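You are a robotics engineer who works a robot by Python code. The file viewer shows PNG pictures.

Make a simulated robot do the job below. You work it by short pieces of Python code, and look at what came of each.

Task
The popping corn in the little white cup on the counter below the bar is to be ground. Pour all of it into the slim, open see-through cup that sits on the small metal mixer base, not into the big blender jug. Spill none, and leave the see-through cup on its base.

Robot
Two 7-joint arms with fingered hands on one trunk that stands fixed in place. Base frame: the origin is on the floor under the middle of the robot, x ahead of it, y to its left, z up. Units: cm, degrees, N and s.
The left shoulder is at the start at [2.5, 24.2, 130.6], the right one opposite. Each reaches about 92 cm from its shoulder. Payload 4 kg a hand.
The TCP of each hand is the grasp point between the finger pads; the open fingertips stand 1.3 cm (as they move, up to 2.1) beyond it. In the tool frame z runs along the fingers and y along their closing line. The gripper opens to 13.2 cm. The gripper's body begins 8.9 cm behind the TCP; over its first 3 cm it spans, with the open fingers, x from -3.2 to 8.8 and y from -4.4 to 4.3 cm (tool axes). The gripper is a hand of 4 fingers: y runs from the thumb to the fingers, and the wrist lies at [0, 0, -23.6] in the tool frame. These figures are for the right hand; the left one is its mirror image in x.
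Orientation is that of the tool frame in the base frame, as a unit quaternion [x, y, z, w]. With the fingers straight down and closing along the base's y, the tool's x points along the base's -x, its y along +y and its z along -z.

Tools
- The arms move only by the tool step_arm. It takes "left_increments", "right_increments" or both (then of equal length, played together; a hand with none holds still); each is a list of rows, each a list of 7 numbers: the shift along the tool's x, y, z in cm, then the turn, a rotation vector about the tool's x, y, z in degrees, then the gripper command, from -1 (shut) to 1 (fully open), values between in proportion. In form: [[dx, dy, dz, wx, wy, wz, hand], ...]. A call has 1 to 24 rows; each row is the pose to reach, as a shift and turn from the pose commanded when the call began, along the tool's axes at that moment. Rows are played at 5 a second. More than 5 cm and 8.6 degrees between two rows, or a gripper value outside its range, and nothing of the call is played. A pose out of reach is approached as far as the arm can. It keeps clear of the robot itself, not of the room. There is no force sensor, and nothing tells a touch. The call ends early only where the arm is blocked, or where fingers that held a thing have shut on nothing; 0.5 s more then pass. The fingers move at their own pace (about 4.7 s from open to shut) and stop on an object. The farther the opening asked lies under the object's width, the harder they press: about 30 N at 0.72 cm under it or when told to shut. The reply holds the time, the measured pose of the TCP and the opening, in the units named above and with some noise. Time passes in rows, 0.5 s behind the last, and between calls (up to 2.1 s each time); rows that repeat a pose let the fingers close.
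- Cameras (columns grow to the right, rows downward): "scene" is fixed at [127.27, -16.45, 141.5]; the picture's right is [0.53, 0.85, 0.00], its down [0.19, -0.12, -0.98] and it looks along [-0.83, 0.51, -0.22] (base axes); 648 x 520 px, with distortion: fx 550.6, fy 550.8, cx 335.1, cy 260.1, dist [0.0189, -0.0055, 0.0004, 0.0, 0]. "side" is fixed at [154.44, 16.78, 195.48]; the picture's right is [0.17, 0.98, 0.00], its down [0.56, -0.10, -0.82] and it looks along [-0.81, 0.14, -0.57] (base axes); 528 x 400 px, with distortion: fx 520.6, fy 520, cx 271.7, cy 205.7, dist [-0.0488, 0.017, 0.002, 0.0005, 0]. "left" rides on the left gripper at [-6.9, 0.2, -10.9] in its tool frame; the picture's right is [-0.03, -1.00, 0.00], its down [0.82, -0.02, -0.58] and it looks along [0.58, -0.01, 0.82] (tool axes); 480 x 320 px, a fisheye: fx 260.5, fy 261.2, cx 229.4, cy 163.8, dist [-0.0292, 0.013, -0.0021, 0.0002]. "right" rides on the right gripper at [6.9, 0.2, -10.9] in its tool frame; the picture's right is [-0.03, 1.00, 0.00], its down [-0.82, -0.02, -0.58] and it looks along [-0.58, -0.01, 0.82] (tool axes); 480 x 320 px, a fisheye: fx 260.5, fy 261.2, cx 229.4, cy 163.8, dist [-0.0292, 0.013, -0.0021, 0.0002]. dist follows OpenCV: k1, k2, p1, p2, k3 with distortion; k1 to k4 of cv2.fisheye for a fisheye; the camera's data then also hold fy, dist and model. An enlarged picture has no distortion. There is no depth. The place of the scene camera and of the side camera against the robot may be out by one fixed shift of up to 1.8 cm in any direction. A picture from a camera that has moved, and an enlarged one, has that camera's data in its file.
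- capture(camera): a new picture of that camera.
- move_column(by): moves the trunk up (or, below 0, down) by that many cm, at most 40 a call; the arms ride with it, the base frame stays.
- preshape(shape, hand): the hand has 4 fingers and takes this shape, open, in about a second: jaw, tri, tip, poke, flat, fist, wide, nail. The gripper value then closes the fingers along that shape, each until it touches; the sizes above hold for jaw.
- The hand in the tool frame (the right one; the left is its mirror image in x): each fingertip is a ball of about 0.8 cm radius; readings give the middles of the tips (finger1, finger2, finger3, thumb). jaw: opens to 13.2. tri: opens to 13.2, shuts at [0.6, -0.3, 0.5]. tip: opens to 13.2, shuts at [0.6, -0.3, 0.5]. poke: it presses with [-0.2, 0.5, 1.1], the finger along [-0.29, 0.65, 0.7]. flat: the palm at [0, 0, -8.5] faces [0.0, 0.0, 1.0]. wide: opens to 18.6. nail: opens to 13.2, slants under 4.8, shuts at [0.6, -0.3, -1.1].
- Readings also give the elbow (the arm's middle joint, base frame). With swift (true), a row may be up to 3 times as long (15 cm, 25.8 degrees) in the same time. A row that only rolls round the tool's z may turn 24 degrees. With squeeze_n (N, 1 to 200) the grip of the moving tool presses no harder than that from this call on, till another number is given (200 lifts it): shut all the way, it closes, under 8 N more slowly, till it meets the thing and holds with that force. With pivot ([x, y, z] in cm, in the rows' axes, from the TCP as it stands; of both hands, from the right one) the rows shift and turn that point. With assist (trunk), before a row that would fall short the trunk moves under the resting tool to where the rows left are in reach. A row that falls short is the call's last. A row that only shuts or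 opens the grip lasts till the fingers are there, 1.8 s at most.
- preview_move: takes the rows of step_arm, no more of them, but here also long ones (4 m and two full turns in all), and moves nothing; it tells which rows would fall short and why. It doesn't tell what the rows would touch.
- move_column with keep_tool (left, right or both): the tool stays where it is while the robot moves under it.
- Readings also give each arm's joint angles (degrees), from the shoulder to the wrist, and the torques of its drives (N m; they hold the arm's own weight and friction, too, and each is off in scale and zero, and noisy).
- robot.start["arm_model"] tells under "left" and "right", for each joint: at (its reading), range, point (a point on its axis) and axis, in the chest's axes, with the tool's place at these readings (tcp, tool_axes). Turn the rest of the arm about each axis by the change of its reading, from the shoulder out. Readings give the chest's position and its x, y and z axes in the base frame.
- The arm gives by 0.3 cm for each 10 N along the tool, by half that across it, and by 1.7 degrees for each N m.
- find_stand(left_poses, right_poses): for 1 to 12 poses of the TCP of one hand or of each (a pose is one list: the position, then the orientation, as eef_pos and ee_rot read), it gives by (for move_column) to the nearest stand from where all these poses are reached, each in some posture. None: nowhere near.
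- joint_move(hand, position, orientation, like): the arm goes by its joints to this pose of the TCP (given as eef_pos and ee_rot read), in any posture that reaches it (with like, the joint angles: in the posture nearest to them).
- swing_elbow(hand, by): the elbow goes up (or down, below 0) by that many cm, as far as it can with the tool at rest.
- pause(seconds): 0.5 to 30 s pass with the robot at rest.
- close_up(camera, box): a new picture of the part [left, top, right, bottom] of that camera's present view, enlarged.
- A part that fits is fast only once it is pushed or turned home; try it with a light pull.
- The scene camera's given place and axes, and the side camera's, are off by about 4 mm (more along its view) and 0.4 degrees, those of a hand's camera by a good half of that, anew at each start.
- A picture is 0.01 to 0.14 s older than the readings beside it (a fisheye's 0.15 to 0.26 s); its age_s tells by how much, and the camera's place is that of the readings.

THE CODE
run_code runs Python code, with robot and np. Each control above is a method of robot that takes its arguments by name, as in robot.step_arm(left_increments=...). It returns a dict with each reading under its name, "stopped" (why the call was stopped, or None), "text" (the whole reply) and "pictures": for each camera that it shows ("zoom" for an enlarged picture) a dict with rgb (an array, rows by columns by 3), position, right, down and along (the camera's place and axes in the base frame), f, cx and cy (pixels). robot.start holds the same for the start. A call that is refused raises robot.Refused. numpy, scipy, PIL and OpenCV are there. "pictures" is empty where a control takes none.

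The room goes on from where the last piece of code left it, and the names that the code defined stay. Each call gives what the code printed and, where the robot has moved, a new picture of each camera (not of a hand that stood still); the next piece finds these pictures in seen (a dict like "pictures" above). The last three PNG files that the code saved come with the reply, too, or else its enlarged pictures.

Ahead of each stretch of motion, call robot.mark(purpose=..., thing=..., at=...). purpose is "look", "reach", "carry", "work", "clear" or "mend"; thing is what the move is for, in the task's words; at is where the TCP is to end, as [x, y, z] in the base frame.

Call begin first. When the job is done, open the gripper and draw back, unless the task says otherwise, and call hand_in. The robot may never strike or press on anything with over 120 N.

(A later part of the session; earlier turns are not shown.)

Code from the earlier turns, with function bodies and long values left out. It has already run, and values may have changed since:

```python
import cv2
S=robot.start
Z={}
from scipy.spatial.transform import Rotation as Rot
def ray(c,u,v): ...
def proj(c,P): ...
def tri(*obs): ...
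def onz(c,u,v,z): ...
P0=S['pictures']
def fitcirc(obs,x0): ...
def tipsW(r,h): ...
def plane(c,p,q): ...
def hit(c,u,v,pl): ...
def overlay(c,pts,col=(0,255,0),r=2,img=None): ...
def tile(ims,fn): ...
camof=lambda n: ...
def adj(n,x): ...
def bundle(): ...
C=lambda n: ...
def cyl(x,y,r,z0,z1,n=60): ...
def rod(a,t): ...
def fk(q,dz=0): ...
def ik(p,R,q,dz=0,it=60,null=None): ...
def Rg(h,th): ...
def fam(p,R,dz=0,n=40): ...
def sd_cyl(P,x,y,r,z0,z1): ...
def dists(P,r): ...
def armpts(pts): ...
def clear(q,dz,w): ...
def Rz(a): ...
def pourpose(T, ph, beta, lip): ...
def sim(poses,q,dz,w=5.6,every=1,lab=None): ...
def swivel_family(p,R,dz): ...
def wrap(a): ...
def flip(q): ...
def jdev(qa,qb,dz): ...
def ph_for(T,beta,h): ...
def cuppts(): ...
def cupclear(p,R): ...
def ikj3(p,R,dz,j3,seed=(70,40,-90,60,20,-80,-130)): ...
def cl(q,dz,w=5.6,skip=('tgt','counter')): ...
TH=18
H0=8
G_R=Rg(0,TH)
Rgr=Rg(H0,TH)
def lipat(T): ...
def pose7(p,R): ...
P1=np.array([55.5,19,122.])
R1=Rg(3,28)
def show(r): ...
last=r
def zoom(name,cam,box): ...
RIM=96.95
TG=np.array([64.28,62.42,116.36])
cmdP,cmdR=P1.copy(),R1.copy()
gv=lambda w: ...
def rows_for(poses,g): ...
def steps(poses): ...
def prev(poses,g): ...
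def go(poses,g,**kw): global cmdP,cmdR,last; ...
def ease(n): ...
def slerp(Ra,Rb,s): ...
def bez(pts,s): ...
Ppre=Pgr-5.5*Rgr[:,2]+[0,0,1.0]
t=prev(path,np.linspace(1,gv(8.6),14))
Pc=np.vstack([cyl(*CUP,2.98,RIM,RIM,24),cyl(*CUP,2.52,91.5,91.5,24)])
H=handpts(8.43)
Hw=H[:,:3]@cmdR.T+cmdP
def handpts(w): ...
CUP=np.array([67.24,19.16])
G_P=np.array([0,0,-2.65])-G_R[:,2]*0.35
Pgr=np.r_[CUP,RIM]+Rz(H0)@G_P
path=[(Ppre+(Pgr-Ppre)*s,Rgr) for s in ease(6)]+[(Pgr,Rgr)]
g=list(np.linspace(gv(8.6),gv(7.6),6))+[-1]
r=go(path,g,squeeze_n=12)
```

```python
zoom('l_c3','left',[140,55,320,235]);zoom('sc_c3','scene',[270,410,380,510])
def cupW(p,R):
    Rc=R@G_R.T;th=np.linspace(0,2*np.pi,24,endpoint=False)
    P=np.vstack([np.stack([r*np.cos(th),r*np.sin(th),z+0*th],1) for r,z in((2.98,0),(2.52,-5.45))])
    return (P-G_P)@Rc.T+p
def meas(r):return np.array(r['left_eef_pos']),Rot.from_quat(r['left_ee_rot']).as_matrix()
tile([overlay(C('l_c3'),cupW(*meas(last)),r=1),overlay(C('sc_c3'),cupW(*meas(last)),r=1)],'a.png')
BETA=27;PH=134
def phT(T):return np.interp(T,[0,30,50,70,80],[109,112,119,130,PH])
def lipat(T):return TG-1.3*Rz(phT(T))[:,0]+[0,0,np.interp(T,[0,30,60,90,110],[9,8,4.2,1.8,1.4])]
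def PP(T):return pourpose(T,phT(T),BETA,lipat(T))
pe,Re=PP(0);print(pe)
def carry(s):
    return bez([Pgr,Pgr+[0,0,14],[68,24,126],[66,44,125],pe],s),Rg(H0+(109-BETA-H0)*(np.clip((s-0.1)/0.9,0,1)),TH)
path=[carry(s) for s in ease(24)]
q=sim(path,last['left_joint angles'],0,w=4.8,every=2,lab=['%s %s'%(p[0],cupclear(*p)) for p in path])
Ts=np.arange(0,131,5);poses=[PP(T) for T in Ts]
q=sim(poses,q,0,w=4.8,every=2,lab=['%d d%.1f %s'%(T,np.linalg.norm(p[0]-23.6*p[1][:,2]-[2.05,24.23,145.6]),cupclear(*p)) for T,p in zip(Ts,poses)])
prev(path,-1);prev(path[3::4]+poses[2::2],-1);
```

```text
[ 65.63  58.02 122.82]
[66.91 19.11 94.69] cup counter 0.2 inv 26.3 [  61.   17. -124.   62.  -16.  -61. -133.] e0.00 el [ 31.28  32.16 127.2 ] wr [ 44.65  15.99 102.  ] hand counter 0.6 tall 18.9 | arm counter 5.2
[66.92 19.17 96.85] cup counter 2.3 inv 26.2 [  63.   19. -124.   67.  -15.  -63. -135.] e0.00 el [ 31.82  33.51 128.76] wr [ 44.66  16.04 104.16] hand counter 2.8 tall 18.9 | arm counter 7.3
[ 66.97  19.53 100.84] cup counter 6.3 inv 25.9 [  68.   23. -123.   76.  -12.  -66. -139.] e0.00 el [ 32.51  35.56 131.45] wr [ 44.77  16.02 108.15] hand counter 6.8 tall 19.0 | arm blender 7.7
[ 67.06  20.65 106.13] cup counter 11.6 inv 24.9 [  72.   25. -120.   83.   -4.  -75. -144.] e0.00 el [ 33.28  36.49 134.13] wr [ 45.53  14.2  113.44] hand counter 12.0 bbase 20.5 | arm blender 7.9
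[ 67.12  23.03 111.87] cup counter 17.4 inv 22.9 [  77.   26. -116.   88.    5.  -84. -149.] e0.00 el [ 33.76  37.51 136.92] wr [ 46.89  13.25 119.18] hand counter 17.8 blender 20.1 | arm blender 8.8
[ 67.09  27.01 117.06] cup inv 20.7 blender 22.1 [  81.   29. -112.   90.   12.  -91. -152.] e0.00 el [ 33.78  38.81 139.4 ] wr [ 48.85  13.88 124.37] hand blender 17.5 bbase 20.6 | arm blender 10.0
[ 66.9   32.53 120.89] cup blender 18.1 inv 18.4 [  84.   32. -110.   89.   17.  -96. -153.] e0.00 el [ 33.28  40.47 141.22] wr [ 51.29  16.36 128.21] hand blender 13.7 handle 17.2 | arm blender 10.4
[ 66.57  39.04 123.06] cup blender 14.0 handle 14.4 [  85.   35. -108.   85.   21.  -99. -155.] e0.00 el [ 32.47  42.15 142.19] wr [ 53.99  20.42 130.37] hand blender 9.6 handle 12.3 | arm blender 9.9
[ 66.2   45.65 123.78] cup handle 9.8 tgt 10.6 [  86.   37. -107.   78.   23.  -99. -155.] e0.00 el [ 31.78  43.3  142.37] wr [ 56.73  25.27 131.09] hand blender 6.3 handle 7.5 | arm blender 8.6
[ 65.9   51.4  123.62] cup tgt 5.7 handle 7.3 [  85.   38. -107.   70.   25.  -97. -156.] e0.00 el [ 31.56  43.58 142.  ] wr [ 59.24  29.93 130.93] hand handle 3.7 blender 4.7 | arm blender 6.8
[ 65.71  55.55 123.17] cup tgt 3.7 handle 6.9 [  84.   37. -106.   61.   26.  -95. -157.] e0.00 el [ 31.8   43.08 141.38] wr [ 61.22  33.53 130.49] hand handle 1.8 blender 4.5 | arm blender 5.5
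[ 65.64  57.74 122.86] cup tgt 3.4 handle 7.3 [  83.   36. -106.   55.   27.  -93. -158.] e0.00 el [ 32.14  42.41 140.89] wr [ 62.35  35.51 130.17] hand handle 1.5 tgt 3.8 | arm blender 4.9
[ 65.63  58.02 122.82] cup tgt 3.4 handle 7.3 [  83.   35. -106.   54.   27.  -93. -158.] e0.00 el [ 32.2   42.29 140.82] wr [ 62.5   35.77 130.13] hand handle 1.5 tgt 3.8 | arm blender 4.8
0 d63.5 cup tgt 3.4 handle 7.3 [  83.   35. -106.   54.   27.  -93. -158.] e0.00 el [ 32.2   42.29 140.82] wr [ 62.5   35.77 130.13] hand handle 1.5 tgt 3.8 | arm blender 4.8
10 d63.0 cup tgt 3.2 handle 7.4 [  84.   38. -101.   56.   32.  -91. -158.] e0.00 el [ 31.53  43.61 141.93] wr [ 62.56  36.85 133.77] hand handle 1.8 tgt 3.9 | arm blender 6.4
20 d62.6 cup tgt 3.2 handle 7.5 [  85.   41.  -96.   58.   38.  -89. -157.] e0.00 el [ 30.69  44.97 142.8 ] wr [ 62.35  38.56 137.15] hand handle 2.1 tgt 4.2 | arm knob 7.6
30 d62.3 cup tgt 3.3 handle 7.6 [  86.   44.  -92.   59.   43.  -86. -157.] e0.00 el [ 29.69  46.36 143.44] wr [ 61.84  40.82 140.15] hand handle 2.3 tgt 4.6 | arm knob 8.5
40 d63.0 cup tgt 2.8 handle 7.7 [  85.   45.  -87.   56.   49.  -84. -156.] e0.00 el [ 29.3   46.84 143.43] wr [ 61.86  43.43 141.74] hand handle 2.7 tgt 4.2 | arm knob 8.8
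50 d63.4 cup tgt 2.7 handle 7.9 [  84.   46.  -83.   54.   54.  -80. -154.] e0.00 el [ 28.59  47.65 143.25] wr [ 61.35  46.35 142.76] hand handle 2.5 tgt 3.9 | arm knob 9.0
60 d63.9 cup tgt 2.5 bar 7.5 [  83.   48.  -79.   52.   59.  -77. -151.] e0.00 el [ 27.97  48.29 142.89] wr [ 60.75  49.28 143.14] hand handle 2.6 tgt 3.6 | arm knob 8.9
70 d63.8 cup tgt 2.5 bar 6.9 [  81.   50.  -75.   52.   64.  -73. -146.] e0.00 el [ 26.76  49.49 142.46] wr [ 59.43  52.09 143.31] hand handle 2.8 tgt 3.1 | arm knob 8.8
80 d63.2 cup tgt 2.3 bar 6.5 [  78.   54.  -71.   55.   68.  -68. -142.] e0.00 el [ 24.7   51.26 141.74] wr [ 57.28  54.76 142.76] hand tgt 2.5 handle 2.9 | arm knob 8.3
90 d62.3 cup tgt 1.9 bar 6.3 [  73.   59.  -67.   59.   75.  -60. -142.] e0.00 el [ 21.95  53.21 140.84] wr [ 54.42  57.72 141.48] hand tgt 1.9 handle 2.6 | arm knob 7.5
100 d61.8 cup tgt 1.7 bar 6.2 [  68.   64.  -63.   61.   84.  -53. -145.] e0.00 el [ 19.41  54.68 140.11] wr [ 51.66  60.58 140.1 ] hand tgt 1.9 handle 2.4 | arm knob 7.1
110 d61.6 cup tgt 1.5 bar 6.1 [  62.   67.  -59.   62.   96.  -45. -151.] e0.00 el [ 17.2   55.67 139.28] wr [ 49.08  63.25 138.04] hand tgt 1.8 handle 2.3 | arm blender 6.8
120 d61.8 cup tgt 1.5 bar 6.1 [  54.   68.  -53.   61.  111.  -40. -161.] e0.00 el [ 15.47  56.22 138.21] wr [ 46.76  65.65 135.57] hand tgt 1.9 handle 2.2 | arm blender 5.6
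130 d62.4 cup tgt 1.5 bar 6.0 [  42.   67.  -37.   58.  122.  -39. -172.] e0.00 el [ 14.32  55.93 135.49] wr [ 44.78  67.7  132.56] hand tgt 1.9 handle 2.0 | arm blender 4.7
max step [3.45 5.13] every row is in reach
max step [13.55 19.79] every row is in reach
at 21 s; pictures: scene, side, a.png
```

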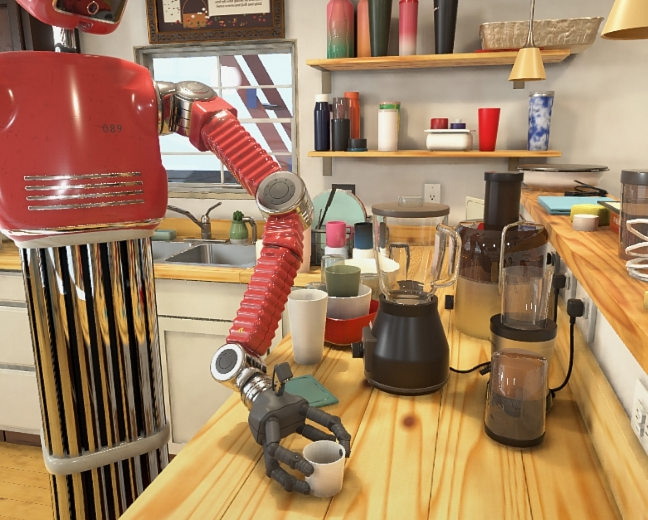

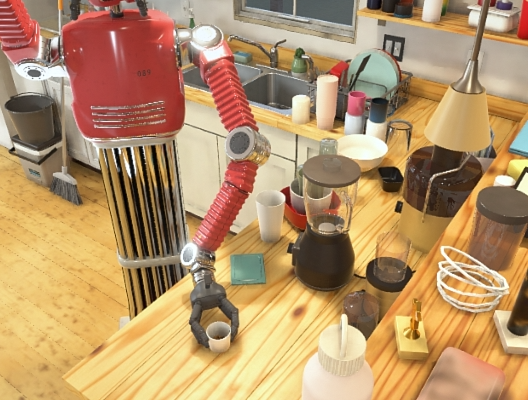

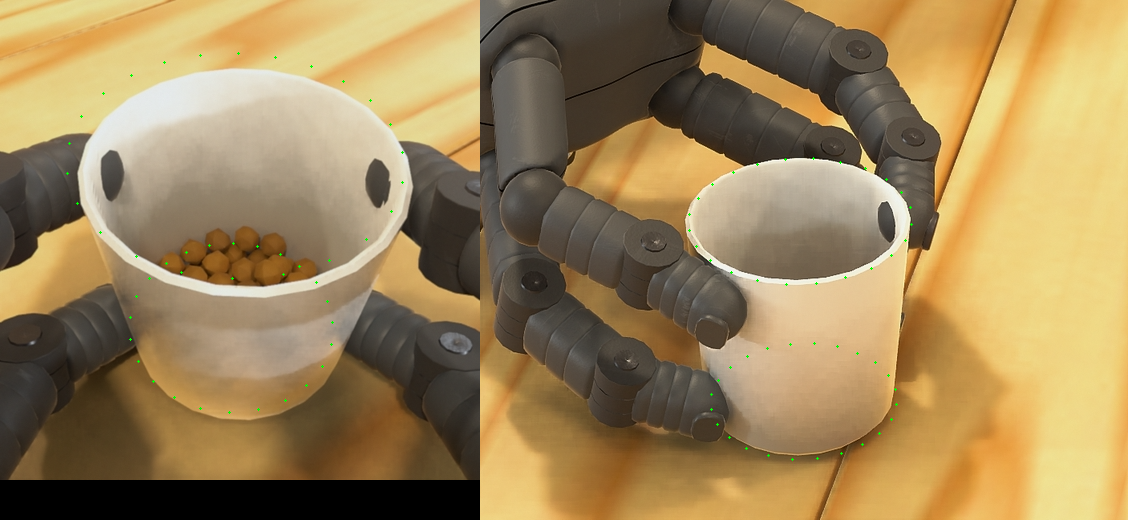

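```python
n=np.array([-np.sin(np.radians(18.5)),np.cos(np.radians(18.5)),0]);plh=(n,n@[45.3,51.45,0])
print('handle',hit(C('sc_bar'),176,170,plh),hit(C('sc_bar'),135,122,plh),hit(C('sc_bar'),165,138,plh))
def lipat(T):return TG-1.3*Rz(phT(T))[:,0]+[0,0,np.interp(T,[0,30,60,90,110],[11,8.5,4.2,1.8,1.4])]
pe,Re=PP(0)
def carry(s):
    return bez([Pgr,Pgr+[0,0,14],[68,24,128],[67,44,127],pe],s),Rg(H0+(109-BETA-H0)*(np.clip((s-0.1)/0.9,0,1)),TH)
def handcam(p,R):
    c=dict(P0['left']);p0,R0=meas(S);M=R@R0.T
    c['position']=p+M@(c['position']-p0)
    for k in('right','down','along'):c[k]=M@c[k]
    return c
for s in(0.5,0.6,0.65,0.7,0.75,0.8):
    uv=proj(handcam(*carry(s)),cyl(TG[0],TG[1],4.1,TG[2],TG[2]));print(s,carry(s)[0],uv.min(0),uv.max(0))
SM=0.65
path=[carry(s*SM) for s in ease(17)]
robot.mark(purpose='carry',thing='little white cup of popping corn',at=[float(v) for v in pe])
print(steps(path).max(0))
r=go(path,-1);print(r['left_fingertips'])
```

```text
handle [ 55.72  54.93 120.44] [ 52.1   53.73 123.93] [ 54.69  54.59 122.91]
0.5 [ 67.26  29.6  120.55] [16.44 47.24] [64.89 80.34]
0.6 [ 67.15  34.45 123.37] [53.97 56.91] [106.88  91.28]
0.65 [ 67.06  37.15 124.36] [71.45 62.67] [127.27  98.68]
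0.7 [ 66.93  39.99 125.07] [87.99 69.27] [147.25 107.73]
0.75 [ 66.77  42.95 125.52] [103.5   76.89] [166.79 118.76]
0.8 [ 66.59  46.   125.73] [117.81  85.73] [185.8  132.18]
[3.34 4.71]
None 25.9 [66.9, 37.09, 124.25] [-0.361, 0.724, 0.264, 0.525] w 4.64 q [86.6, 34.8, -107.5, 87.4, 20.6, -98.7, -156.2] el [32.41, 41.87, 143.07] chest [0.13, -0.0, 145.48]
err [-0.16 -0.06 -0.11] [ 0.1   0.16 -0.08] hand blender 11.0 handle 14.1 | arm blender 11.0
[[-1.75, 3.33, 0.52], [1.8, 2.98, 0.48], [1.87, -2.76, 0.51], [-1.78, -3.11, 0.52]]
at 26 s; pictures: scene, left, side
```

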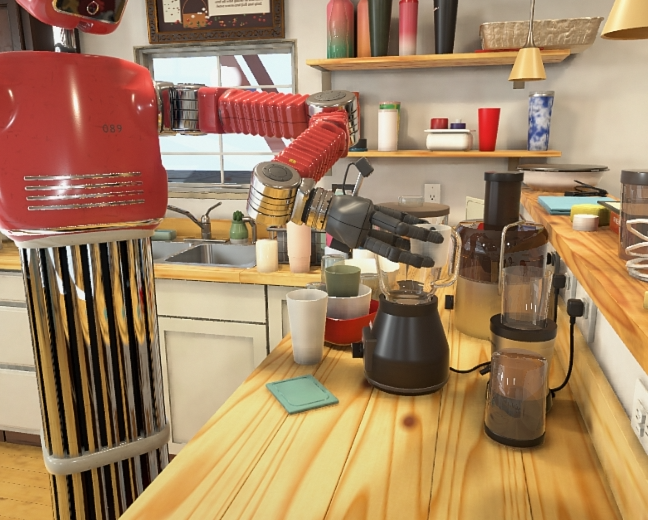

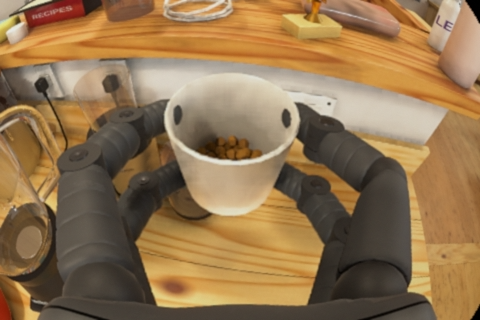

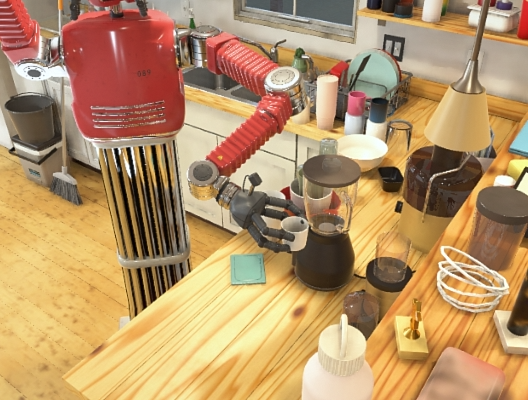

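```python
zoom('l_t4','left',[55,45,145,125]);zoom('l_c4','left',[140,55,320,235]);zoom('sc_c4','scene',[340,170,470,290]);zoom('si_c4','side',[225,170,325,265]);zoom('l_b4','left',[0,90,90,220])
tg=cyl(TG[0],TG[1],4.12,TG[2],TG[2],24)
tile([overlay(C('l_t4'),tg,r=1),Z['l_t4']['rgb'],overlay(C('l_b4'),np.array([[55.72,54.93,120.44],[52.1,53.73,123.93],[54.69,54.59,122.91]]))],'a.png')
cw=cupW(*meas(last))
tile([overlay(C('l_c4'),cw,r=1),overlay(C('sc_c4'),np.vstack([cw,tipsW(last,'left')]),r=1),overlay(C('si_c4'),np.vstack([cw,tipsW(last,'left')]),r=1)],'b.png')
```

```text
at 26 s; pictures: a.png, b.png
```

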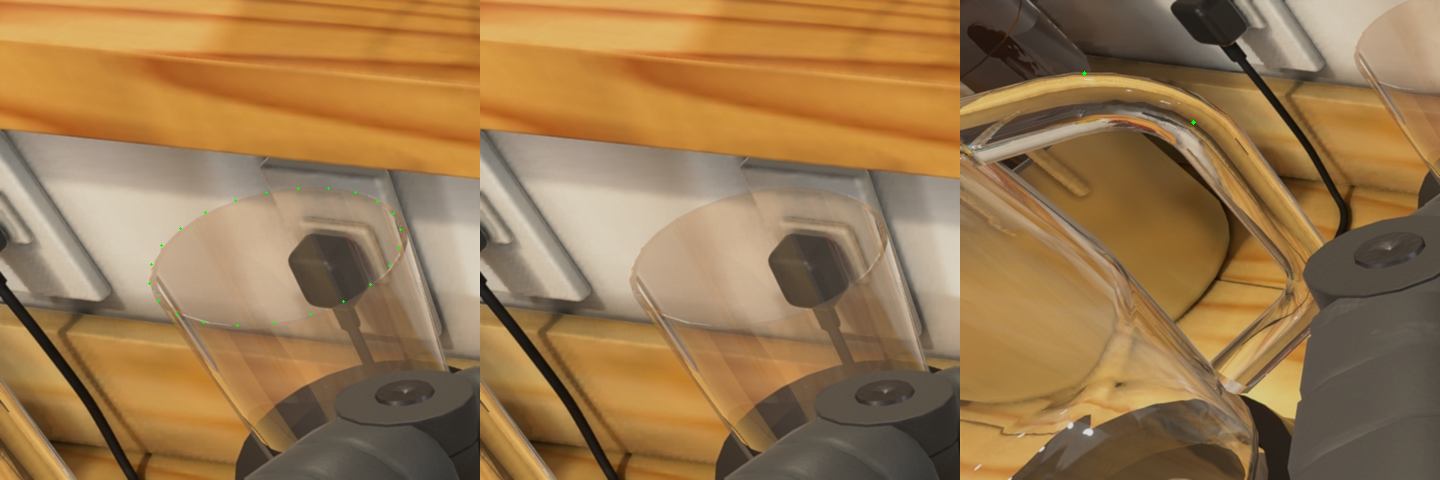

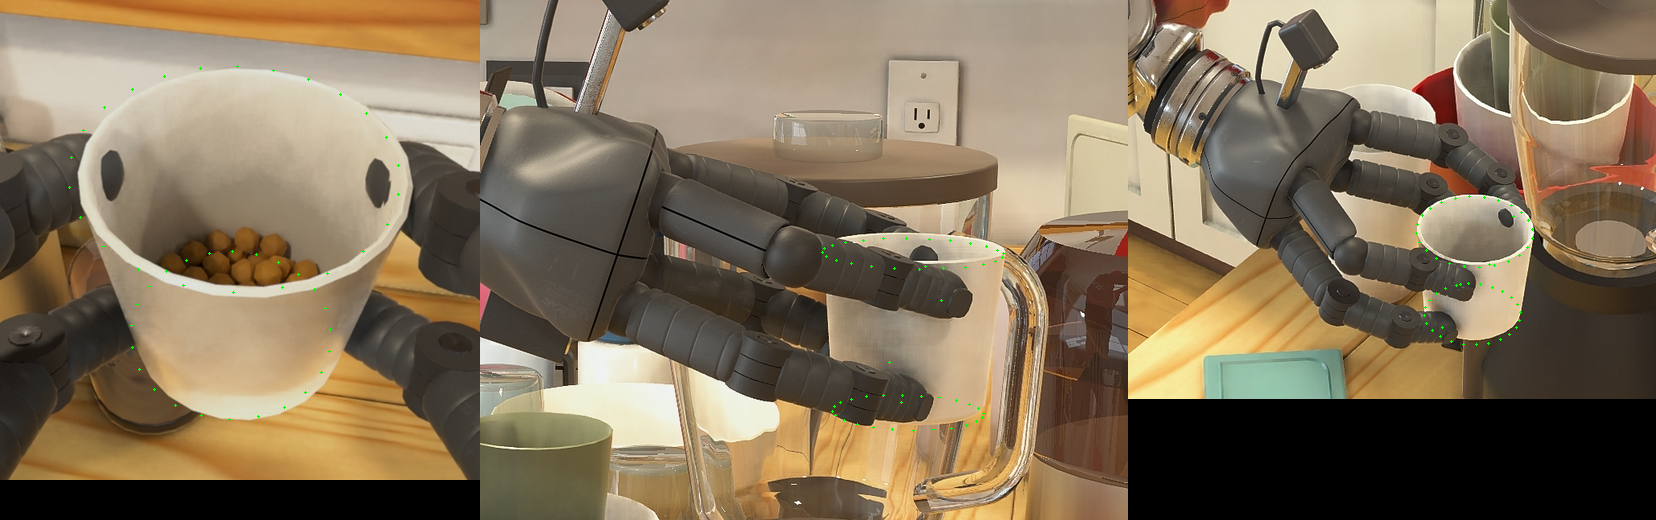

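```python
G_P=G_P+np.array([0.05,0.1,-0.1])   # cup as it now sits in the hand
def lipat(T):return TG-1.3*Rz(phT(T))[:,0]+[0,0,np.interp(T,[0,30,42,50,60,70,80,90,110],[11,8,5.3,4.1,3.0,2.2,1.6,1.2,1.0])]
def lip_of(p,R):
    Rc=R@G_R.T;return p-Rc@G_P+Rc@(Rz(BETA)@[3,0,0])
Pm,Rm=cmdP.copy(),cmdR.copy()
ph0=np.degrees(np.arctan2(Rm[1,2],Rm[0,2]))+BETA;L0=lip_of(Pm,Rm);TA=42
def inn(s):
    return pourpose(TA*s**2.2,ph0+(phT(TA)-ph0)*(1-(1-s)**1.5),BETA,bez([L0,L0+[-1,8,2.5],lipat(TA)+[0.5,-1.5,7],lipat(TA)],s))
path=[inn(s) for s in ease(20)]
q=sim(path,last['left_joint angles'],0,w=4.8,every=2,lab=['%s %s'%(p[0],cupclear(*p)) for p in path])
Ts=np.arange(45,131,5);poses=[PP(T) for T in Ts]
q=sim(poses,q,0,w=4.8,every=2,lab=['%d d%.1f %s'%(T,np.linalg.norm(p[0]-23.6*p[1][:,2]-[2.05,24.23,145.6]),cupclear(*p)) for T,p in zip(Ts,poses)])
prev(path,-1);prev(path[3::4]+poses,-1);
```

```text
[ 67.05  37.31 124.41] cup blender 15.5 handle 16.2 [  86.   35. -107.   87.   21.  -99. -156.] e0.00 el [ 32.71  41.84 142.77] wr [ 53.72  19.22 131.72] hand blender 11.0 handle 14.0 | arm blender 11.0
[ 67.04  38.6  124.78] cup blender 14.8 handle 15.3 [  87.   34. -107.   85.   22.  -99. -156.] e0.00 el [ 32.74  41.81 142.86] wr [ 54.62  19.88 132.12] hand blender 10.4 handle 13.3 | arm blender 10.9
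[ 67.    40.99 125.32] cup handle 13.5 blender 13.7 [  87.   35. -106.   81.   24. -100. -156.] e0.00 el [ 32.71  41.87 142.98] wr [ 56.22  21.37 132.87] hand blender 9.3 handle 11.7 | arm blender 10.8
[ 66.92  44.23 125.76] cup handle 11.4 blender 12.4 [  87.   35. -104.   76.   26. -100. -157.] e0.00 el [ 32.58  42.12 143.11] wr [ 58.22  23.85 133.97] hand blender 8.0 handle 9.5 | arm blender 10.4
[ 66.82  47.87 125.89] cup handle 9.5 tgt 10.1 [  87.   36. -102.   70.   29.  -99. -157.] e0.00 el [ 32.34  42.54 143.19] wr [ 60.27  27.24 135.39] hand blender 6.8 handle 7.3 | arm blender 10.1
[ 66.73  51.35 125.58] cup tgt 7.5 handle 8.3 [  86.   37.  -99.   64.   33.  -96. -157.] e0.00 el [ 32.01  43.07 143.22] wr [ 61.95  31.23 137.02] hand handle 5.4 blender 6.1 | arm blender 9.8
[ 66.66  54.16 124.81] cup tgt 5.4 handle 7.8 [  86.   38.  -95.   59.   38.  -93. -157.] e0.00 el [ 31.55  43.78 143.19] wr [ 62.9   35.35 138.6 ] hand handle 4.0 blender 5.7 | arm knob 9.6
[ 66.61  56.05 123.74] cup tgt 3.7 handle 7.7 [  85.   40.  -91.   56.   42.  -89. -156.] e0.00 el [ 30.85  44.79 143.07] wr [ 62.98  39.11 139.82] hand handle 3.2 tgt 5.1 | arm knob 8.8
[ 66.56  57.04 122.66] cup tgt 2.5 handle 7.7 [  84.   43.  -88.   55.   46.  -85. -155.] e0.00 el [ 29.96  45.95 142.85] wr [ 62.43  42.05 140.47] hand handle 2.5 tgt 3.8 | arm knob 8.2
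[ 66.5   57.4  121.95] cup tgt 1.8 handle 7.7 [  83.   44.  -86.   55.   49.  -83. -155.] e0.00 el [ 29.26  46.79 142.64] wr [ 61.85  43.73 140.66] hand handle 2.2 tgt 3.1 | arm knob 7.9
[ 66.49  57.43 121.84] cup tgt 1.8 handle 7.7 [  83.   45.  -85.   55.   49.  -82. -155.] e0.00 el [ 29.15  46.93 142.6 ] wr [ 61.74  43.96 140.68] hand handle 2.1 tgt 3.0 | arm knob 7.8
45 d63.2 cup tgt 1.7 handle 7.8 [  83.   45.  -84.   55.   51.  -81. -155.] e0.00 el [ 28.95  47.15 142.53] wr [ 61.62  44.82 140.94] hand handle 2.2 tgt 2.9 | arm knob 7.8
55 d63.7 cup tgt 1.5 bar 7.3 [  82.   47.  -80.   53.   56.  -78. -152.] e0.00 el [ 28.32  47.84 142.27] wr [ 61.1   47.75 141.62] hand handle 2.4 tgt 2.7 | arm knob 7.9
65 d63.9 cup tgt 1.5 bar 6.8 [  80.   49.  -76.   51.   60.  -74. -148.] e0.00 el [ 27.42  48.75 141.93] wr [ 60.15  50.63 141.99] hand tgt 2.1 handle 2.7 | arm knob 7.9
75 d63.6 cup tgt 1.4 bar 6.4 [  78.   52.  -72.   53.   65.  -70. -144.] e0.00 el [ 25.77  50.27 141.41] wr [ 58.41  53.36 141.91] hand tgt 1.6 handle 2.8 | arm knob 7.6
85 d62.7 cup tgt 1.4 bar 6.2 [  74.   57.  -68.   57.   70.  -64. -141.] e0.00 el [ 23.32  52.2  140.71] wr [ 55.86  56.13 141.31] hand tgt 1.3 handle 2.7 | arm knob 7.0
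95 d62.0 cup tgt 1.2 bar 6.1 [  69.   61.  -64.   60.   78.  -56. -143.] e0.00 el [ 20.67  53.9  140.01] wr [ 53.05  59.05 140.25] hand tgt 1.2 handle 2.5 | arm knob 6.6
105 d61.6 cup tgt 1.1 bar 6.1 [  64.   65.  -60.   61.   89.  -49. -147.] e0.00 el [ 18.28  55.13 139.29] wr [ 50.38  61.81 138.64] hand tgt 1.3 handle 2.3 | arm knob 6.6
115 d61.6 cup tgt 1.1 bar 6.0 [  57.   67.  -54.   61.  102.  -42. -155.] e0.00 el [ 16.3   55.9  138.39] wr [ 47.92  64.35 136.44] hand tgt 1.4 handle 2.2 | arm blender 5.7
125 d62.0 cup tgt 1.1 bar 6.0 [  48.   68.  -47.   60.  118.  -38. -167.] e0.00 el [ 14.85  56.18 137.04] wr [ 45.77  66.58 133.71] hand tgt 1.5 handle 2.1 | arm blender 4.7
130 d62.4 cup tgt 1.1 bar 5.9 [  41.   66.  -36.   58.  121.  -39. -172.] e0.00 el [ 14.37  55.79 135.11] wr [ 44.83  67.56 132.15] hand tgt 1.5 handle 2.0 | arm blender 4.3
max step [1.84 4.66] every row is in reach
max step [ 6.86 17.95] every row is in reach
at 26 s; pictures: scene, side
```

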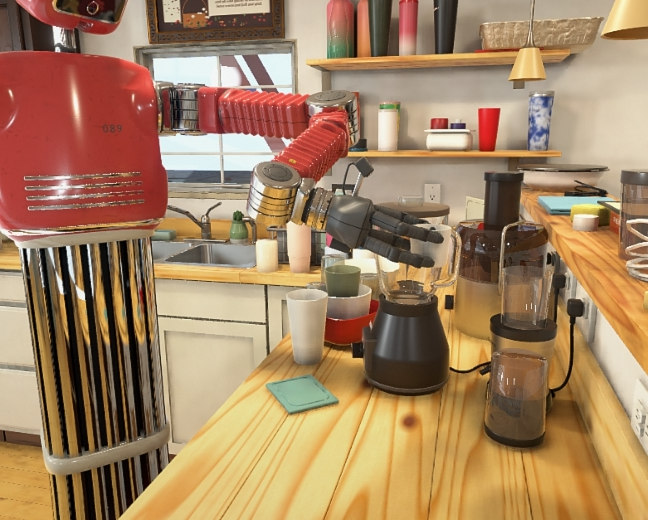

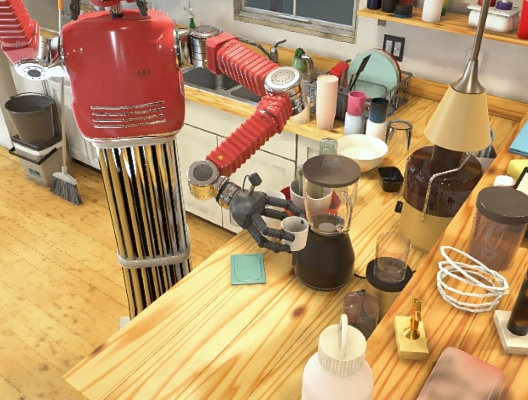

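```python
robot.mark(purpose='carry',thing='little white cup of popping corn',at=[float(v) for v in path[-1][0]])
r=go(path,-1);print(r['left_fingertips'])
def look(n):
    zoom('l_p%d'%n,'left',[120,10,340,230]);zoom('sc_p%d'%n,'scene',[440,190,590,340]);zoom('si_p%d'%n,'side',[330,180,440,295])
    cw=np.vstack([cupW(*meas(last))[:24],tg])
    tile([overlay(C(k+'_p%d'%n),cw,r=1) for k in('l','sc','si')],'a.png')
look(0)
```

```text
None 30.3 [66.47, 57.39, 121.85] [0.729, -0.605, -0.111, -0.3] w 4.62 q [83.5, 45.0, -85.7, 56.0, 49.1, -82.5, -154.9] el [29.12, 47.01, 142.79] chest [0.12, 0.02, 145.46]
err [-0.02 -0.04  0.01] [ 0.15  0.05 -0.13] hand handle 2.1 tgt 3.3 | arm knob 8.0
[[-1.75, 3.33, 0.52], [1.8, 2.98, 0.48], [1.87, -2.76, 0.51], [-1.78, -3.11, 0.52]]
at 31 s; pictures: scene, left, side, a.png
```

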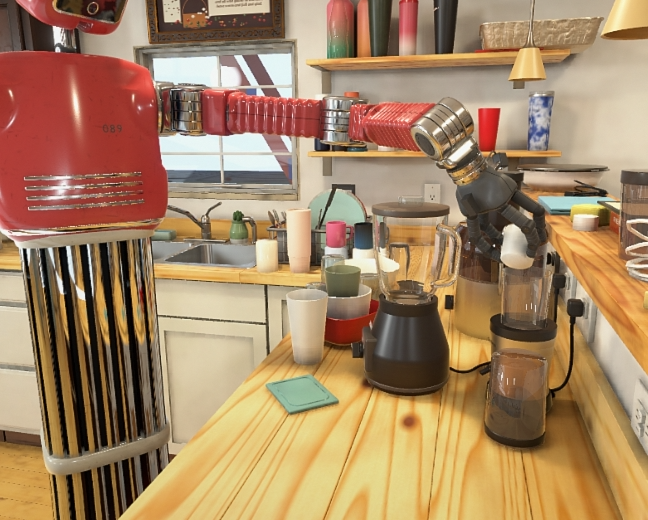

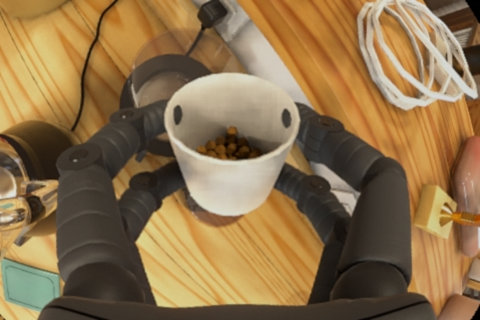

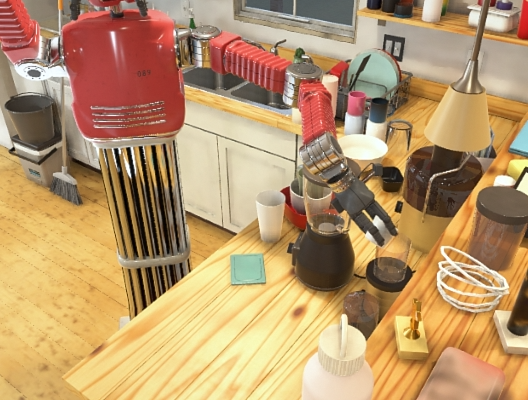

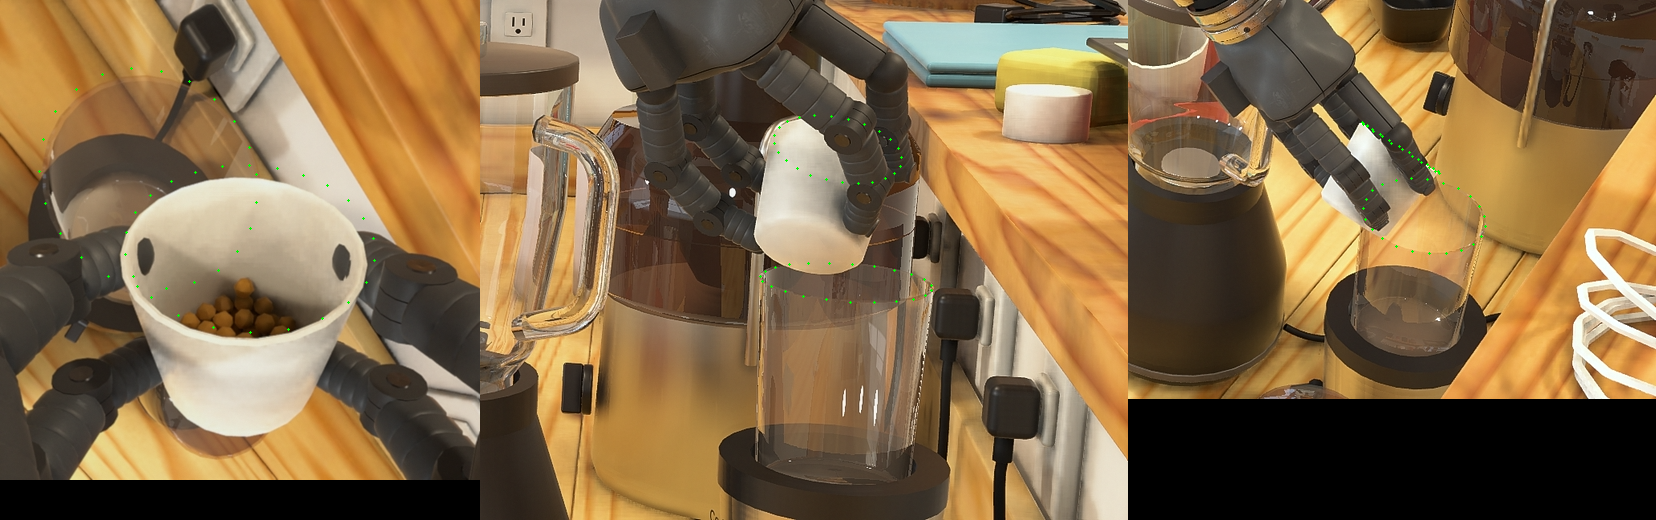

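```python
robot.mark(purpose='work',thing='pour the popping corn into the see-through cup',at=[float(v) for v in PP(120)[0]])
Ts=np.interp(np.arange(1,25),[0,1,8,24],[42,43.5,62,88])
path=[PP(T) for T in Ts]
r=go(path,-1);print(r['left_fingertips'])
look(1)
```

```text
None 35.9 [66.98, 59.43, 120.88] [0.871, -0.412, 0.215, -0.157] w 4.62 q [72.3, 58.2, -65.8, 58.1, 72.3, -62.1, -141.8] el [22.56, 53.12, 140.27] chest [0.11, 0.01, 145.46]
err [0.04 0.08 0.13] [-0.25  0.01  0.12] hand tgt 1.5 handle 2.6 | arm knob 7.0
[[-1.75, 3.33, 0.52], [1.8, 2.98, 0.48], [1.87, -2.76, 0.51], [-1.78, -3.11, 0.52]]
at 37 s; pictures: scene, left, side, a.png
```

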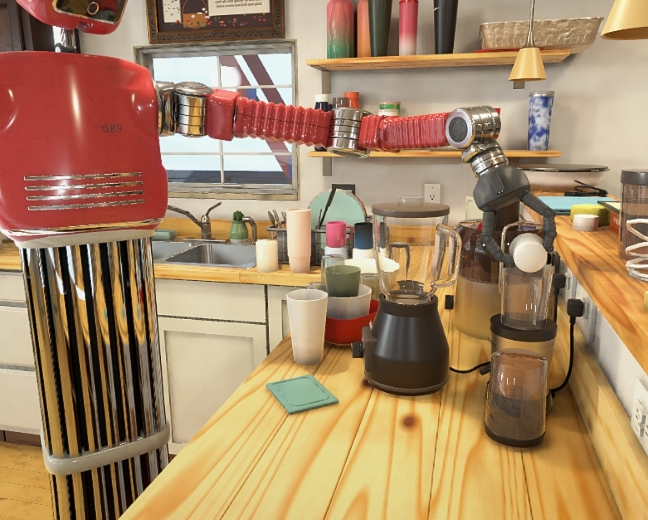

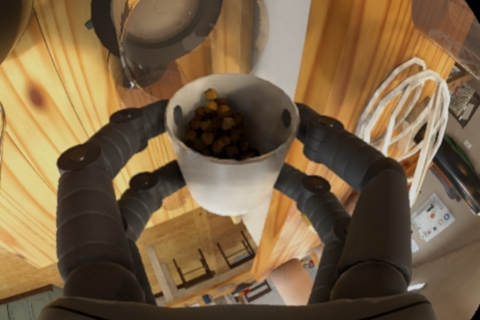

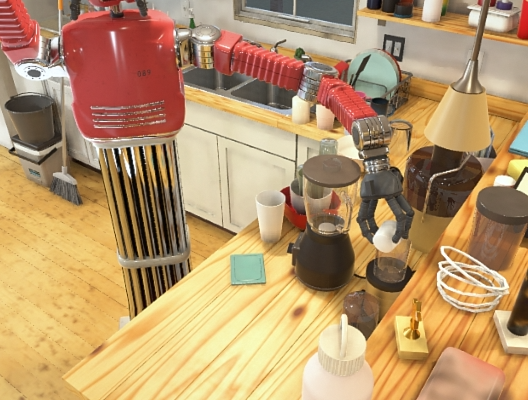

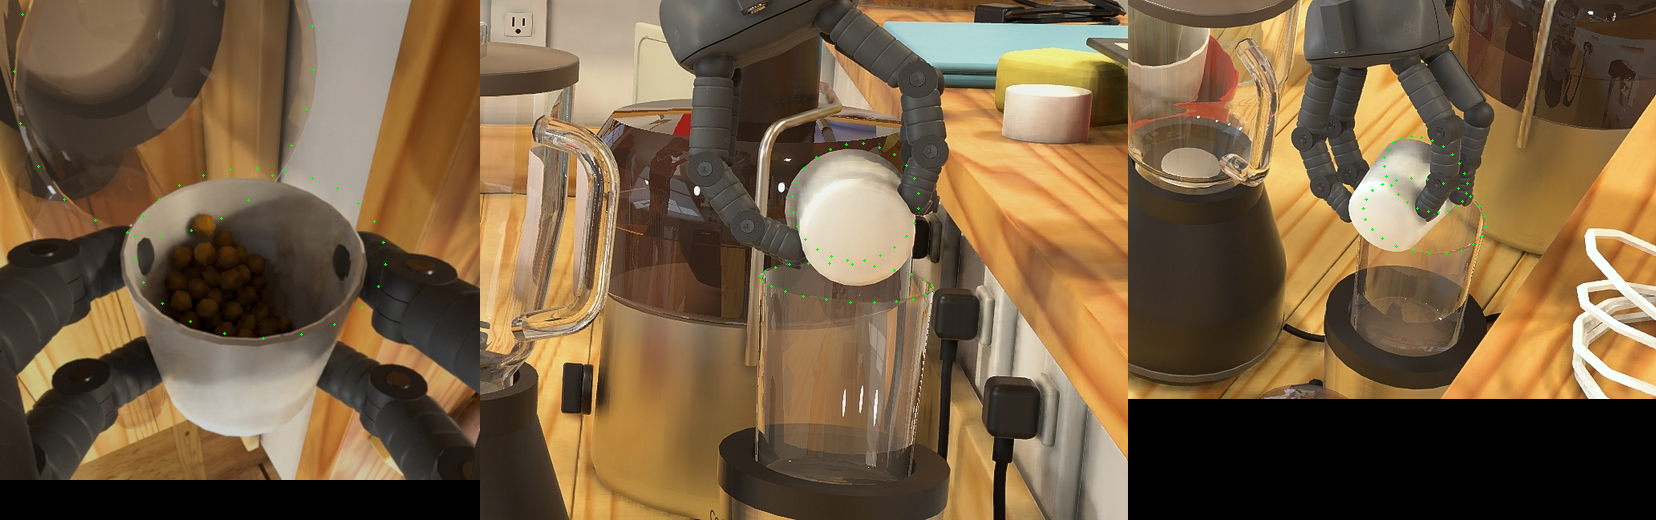

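```python
path=[PP(T) for T in np.linspace(88,116,25)[1:]]
prev(path,-1)
r=go(path,-1);print(r['left_fingertips'])
look(2)
```

```text
max step [0.08 1.17] every row is in reach
None 42.1 [65.7, 60.71, 121.5] [0.836, -0.337, 0.427, -0.07] w 4.62 q [56.2, 67.8, -54.1, 61.4, 104.1, -41.9, -156.5] el [15.92, 56.02, 138.34] chest [0.09, 0.02, 145.51]
err [0.   0.07 0.1 ] [-0.23 -0.   -0.09] hand tgt 1.7 handle 2.1 | arm blender 5.8
[[-1.75, 3.33, 0.52], [1.8, 2.98, 0.48], [1.87, -2.76, 0.51], [-1.78, -3.11, 0.52]]
at 42 s; pictures: scene, left, side, a.png
```

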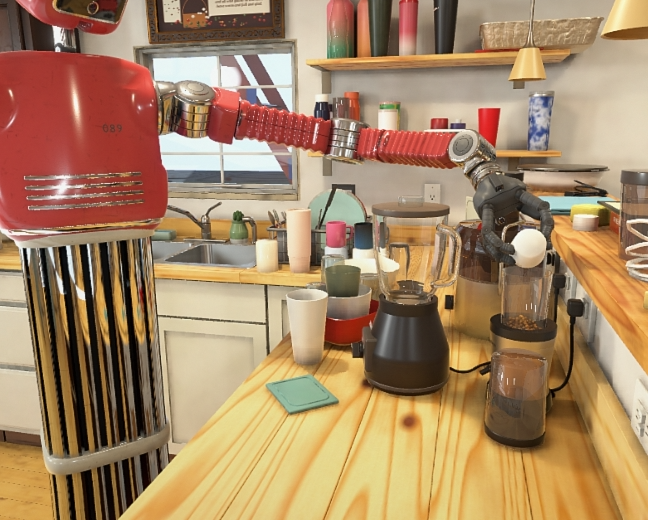

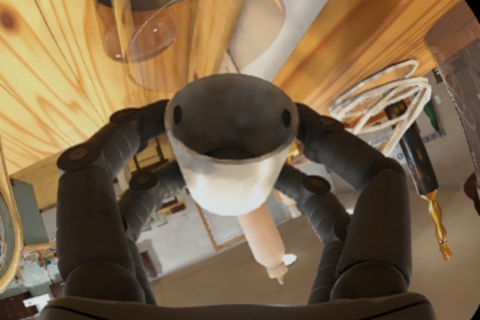

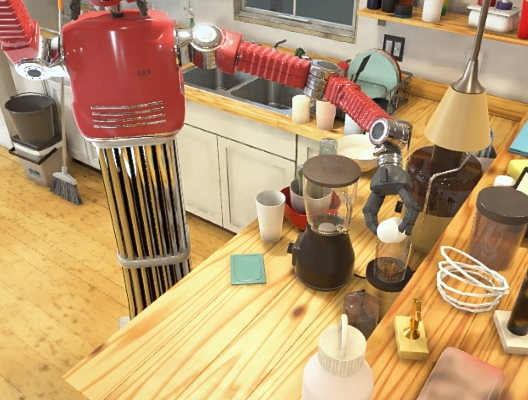

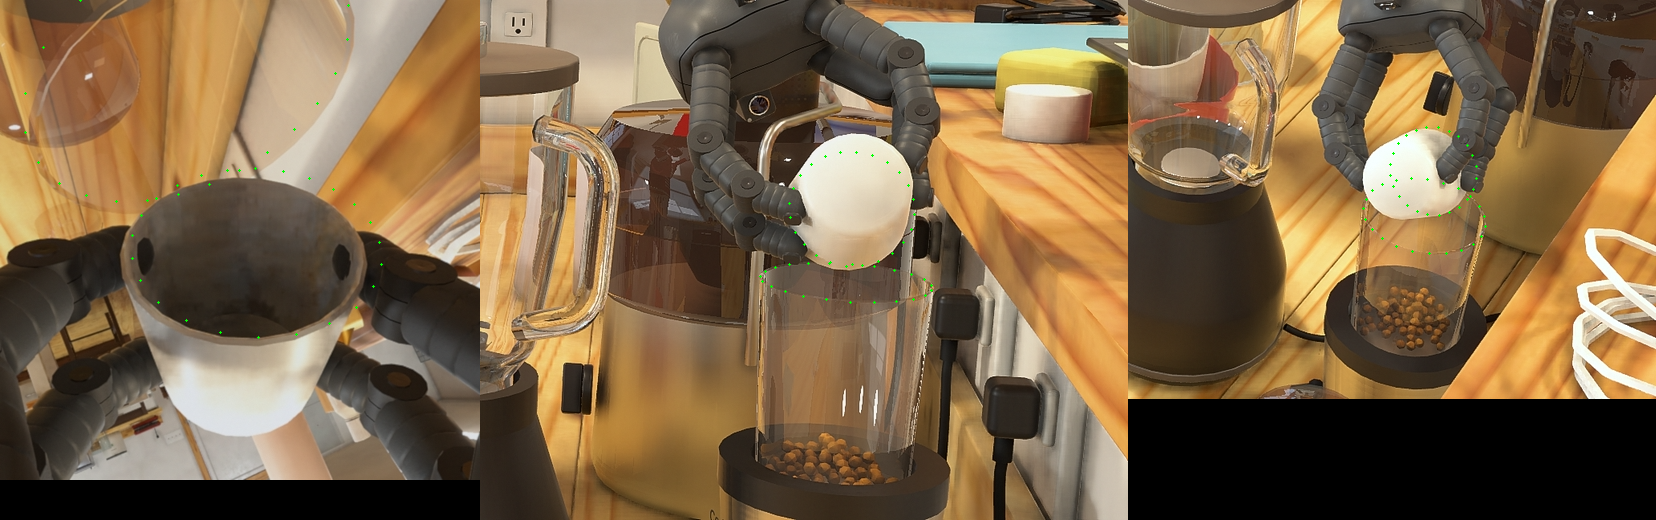

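```python
z=zoom('l_e','left',[160,55,305,185])
im=(255*(z['rgb']/255.)**0.5).astype(np.uint8)
im2=overlay(C('l_e'),cupW(*meas(last))[24:],r=1,img=im.copy())
tile([cv2.resize(i,None,fx=1.5,fy=1.5,interpolation=cv2.INTER_CUBIC) for i in(im,im2)],'a.png')
```

```text
at 42 s; pictures: a.png
```

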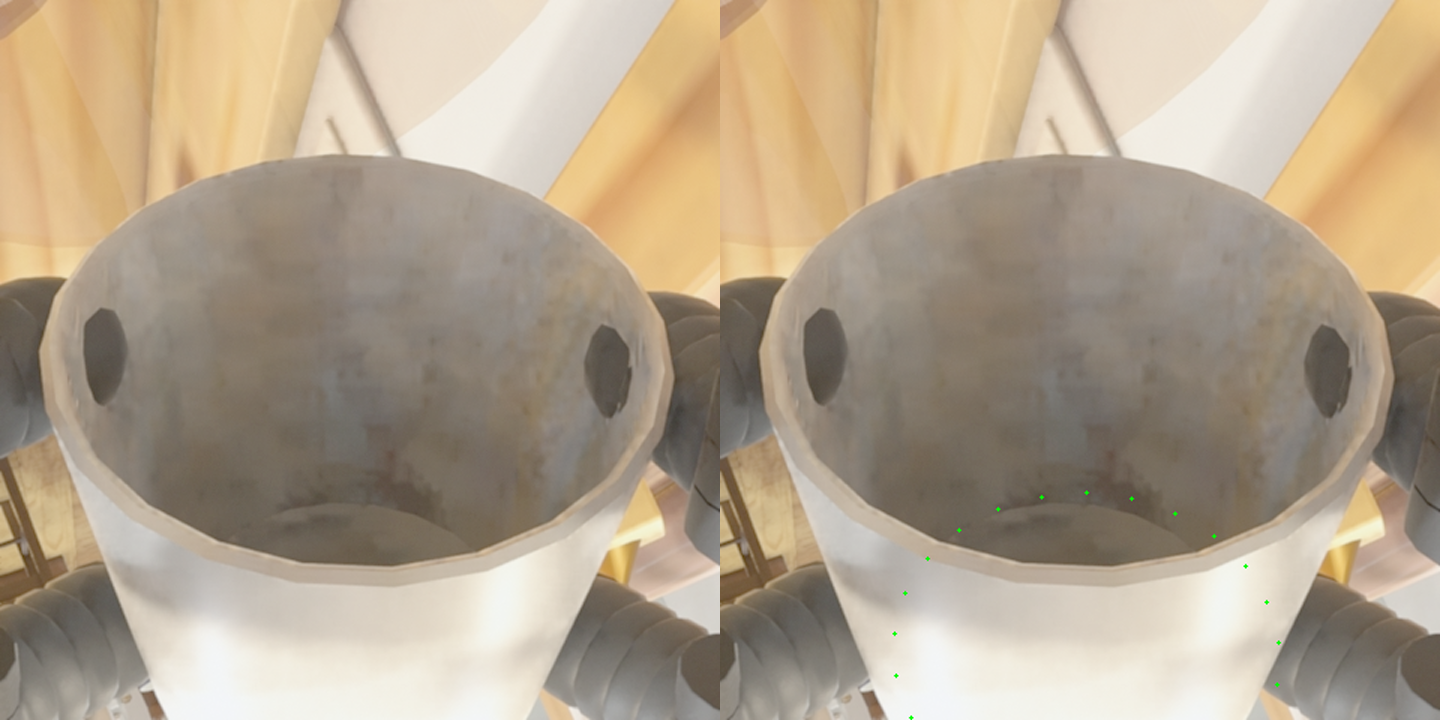

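```python
def resample(dense,n,ramp=0.15,wp=3.2,wr=6.5):
    d=[0]
    for a,b in zip(dense[:-1],dense[1:]):
        d.append(d[-1]+np.hypot(np.linalg.norm(b[0]-a[0])/wp,np.degrees(Rot.from_matrix(a[1].T@b[1]).magnitude())/wr))
    t=(np.arange(n)+0.5)/n;v=np.minimum(1,np.minimum(t,1-t)/ramp);s=np.cumsum(v)/v.sum()*d[-1]
    return [dense[min(len(dense)-1,int(np.searchsorted(d,x-1e-9)))] for x in s]
def PPup(T):
    p,R=PP(T);return p+[0,0,0.8*np.sin(np.pi*(116-T)/74)],R
dense=[PPup(T) for T in np.linspace(116,42,300)]+[inn(s) for s in np.linspace(1,0,300)[1:]]
path=resample(dense,24,ramp=0.12)
q=sim(path,last['left_joint angles'],0,w=4.8,every=3,lab=[cupclear(*p) for p in path])
t=prev(path,-1)
assert 'every row is in reach' in t and steps(path).max(0)[1]<8.5
robot.mark(purpose='carry',thing='empty little white cup back to its place',at=[float(v) for v in Pgr])
r=go(path,-1)
assert r['stopped'] is None and abs(r['left_width']-4.63)<0.2
path=[carry((1-s)*SM) for s in ease(18)]
path[-1]=(Pgr-[0,0,0.05],Rgr)
t=prev(path,-1);assert 'every row is in reach' in t
r=go(path,-1)
zoom('sc_d','scene',[270,410,380,510]);zoom('si_d','side',[180,295,255,365])
tile([Z['sc_c3']['rgb'],Z['sc_d']['rgb'],Z['si_d']['rgb']],'a.png')
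```

```text
cup tgt 1.1 bar 6.0 [  57.   67.  -55.   61.  102.  -42. -155.] e0.00 el [ 16.39  55.89 138.52] wr [ 48.04  64.23 136.61] hand tgt 1.4 handle 2.2 | arm blender 5.8
cup tgt 1.8 bar 6.3 [  69.   62.  -64.   61.   81.  -55. -144.] e0.00 el [ 20.11  54.28 140.19] wr [ 52.45  59.67 140.53] hand tgt 1.8 handle 2.4 | arm knob 7.1
cup tgt 2.2 bar 6.6 [  78.   52.  -72.   54.   65.  -70. -144.] e0.00 el [ 25.69  50.4  141.77] wr [ 58.32  53.47 142.68] hand tgt 2.4 handle 2.8 | arm knob 8.1
cup tgt 1.9 bar 7.5 [  82.   47.  -80.   53.   56.  -78. -152.] e0.00 el [ 28.26  47.93 142.49] wr [ 61.05  48.   142.11] hand handle 2.4 tgt 3.0 | arm knob 8.2
cup tgt 2.6 handle 7.7 [  84.   42.  -88.   55.   46.  -85. -155.] e0.00 el [ 30.11  45.77 142.94] wr [ 62.54  41.66 140.4 ] hand handle 2.5 tgt 4.0 | arm knob 8.3
cup tgt 6.2 handle 8.0 [  86.   38.  -97.   61.   36.  -94. -157.] e0.00 el [ 31.78  43.44 143.27] wr [ 62.6   33.61 137.96] hand handle 4.5 blender 5.8 | arm blender 9.7
cup handle 10.3 tgt 11.5 [  87.   35. -103.   73.   28. -100. -157.] e0.00 el [ 32.47  42.32 143.23] wr [ 59.35  25.58 134.7 ] hand blender 7.3 handle 8.3 | arm blender 10.3
cup blender 14.7 handle 15.1 [  87.   34. -107.   84.   22.  -99. -156.] e0.00 el [ 32.76  41.79 142.95] wr [ 54.73  19.96 132.17] hand blender 10.3 handle 13.2 | arm blender 11.0
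cup blender 15.5 handle 16.4 [  87.   34. -108.   87.   21.  -98. -156.] e0.00 el [ 32.73  41.83 142.85] wr [ 53.6   19.14 131.67] hand blender 11.1 handle 14.1 | arm blender 11.0
max step [2.62 7.42] every row is in reach
None 47.2 [67.25, 37.28, 124.27] [-0.363, 0.723, 0.264, 0.525] w 4.62 q [87.0, 34.5, -108.0, 87.0, 21.2, -98.5, -155.7] el [32.62, 41.78, 143.22] chest [0.11, 0.01, 145.46]
err [ 0.19  0.13 -0.09] [0.01 0.04 0.12] hand blender 11.1 handle 14.1 | arm blender 11.2
max step [3.16 4.44] every row is in reach
None 51.2 [66.81, 19.11, 94.45] [-0.055, 0.807, 0.04, 0.586] w 4.62 q [60.4, 17.2, -123.9, 61.8, -16.8, -61.4, -133.1] el [31.14, 32.18, 126.88] chest [0.1, 0.02, 145.43]
err [-0.1  -0.    0.09] [ 0.    0.03 -0.2 ] hand counter 0.5 tall 18.9 | arm counter 5.1
at 51 s; pictures: scene, left, side, a.png
```

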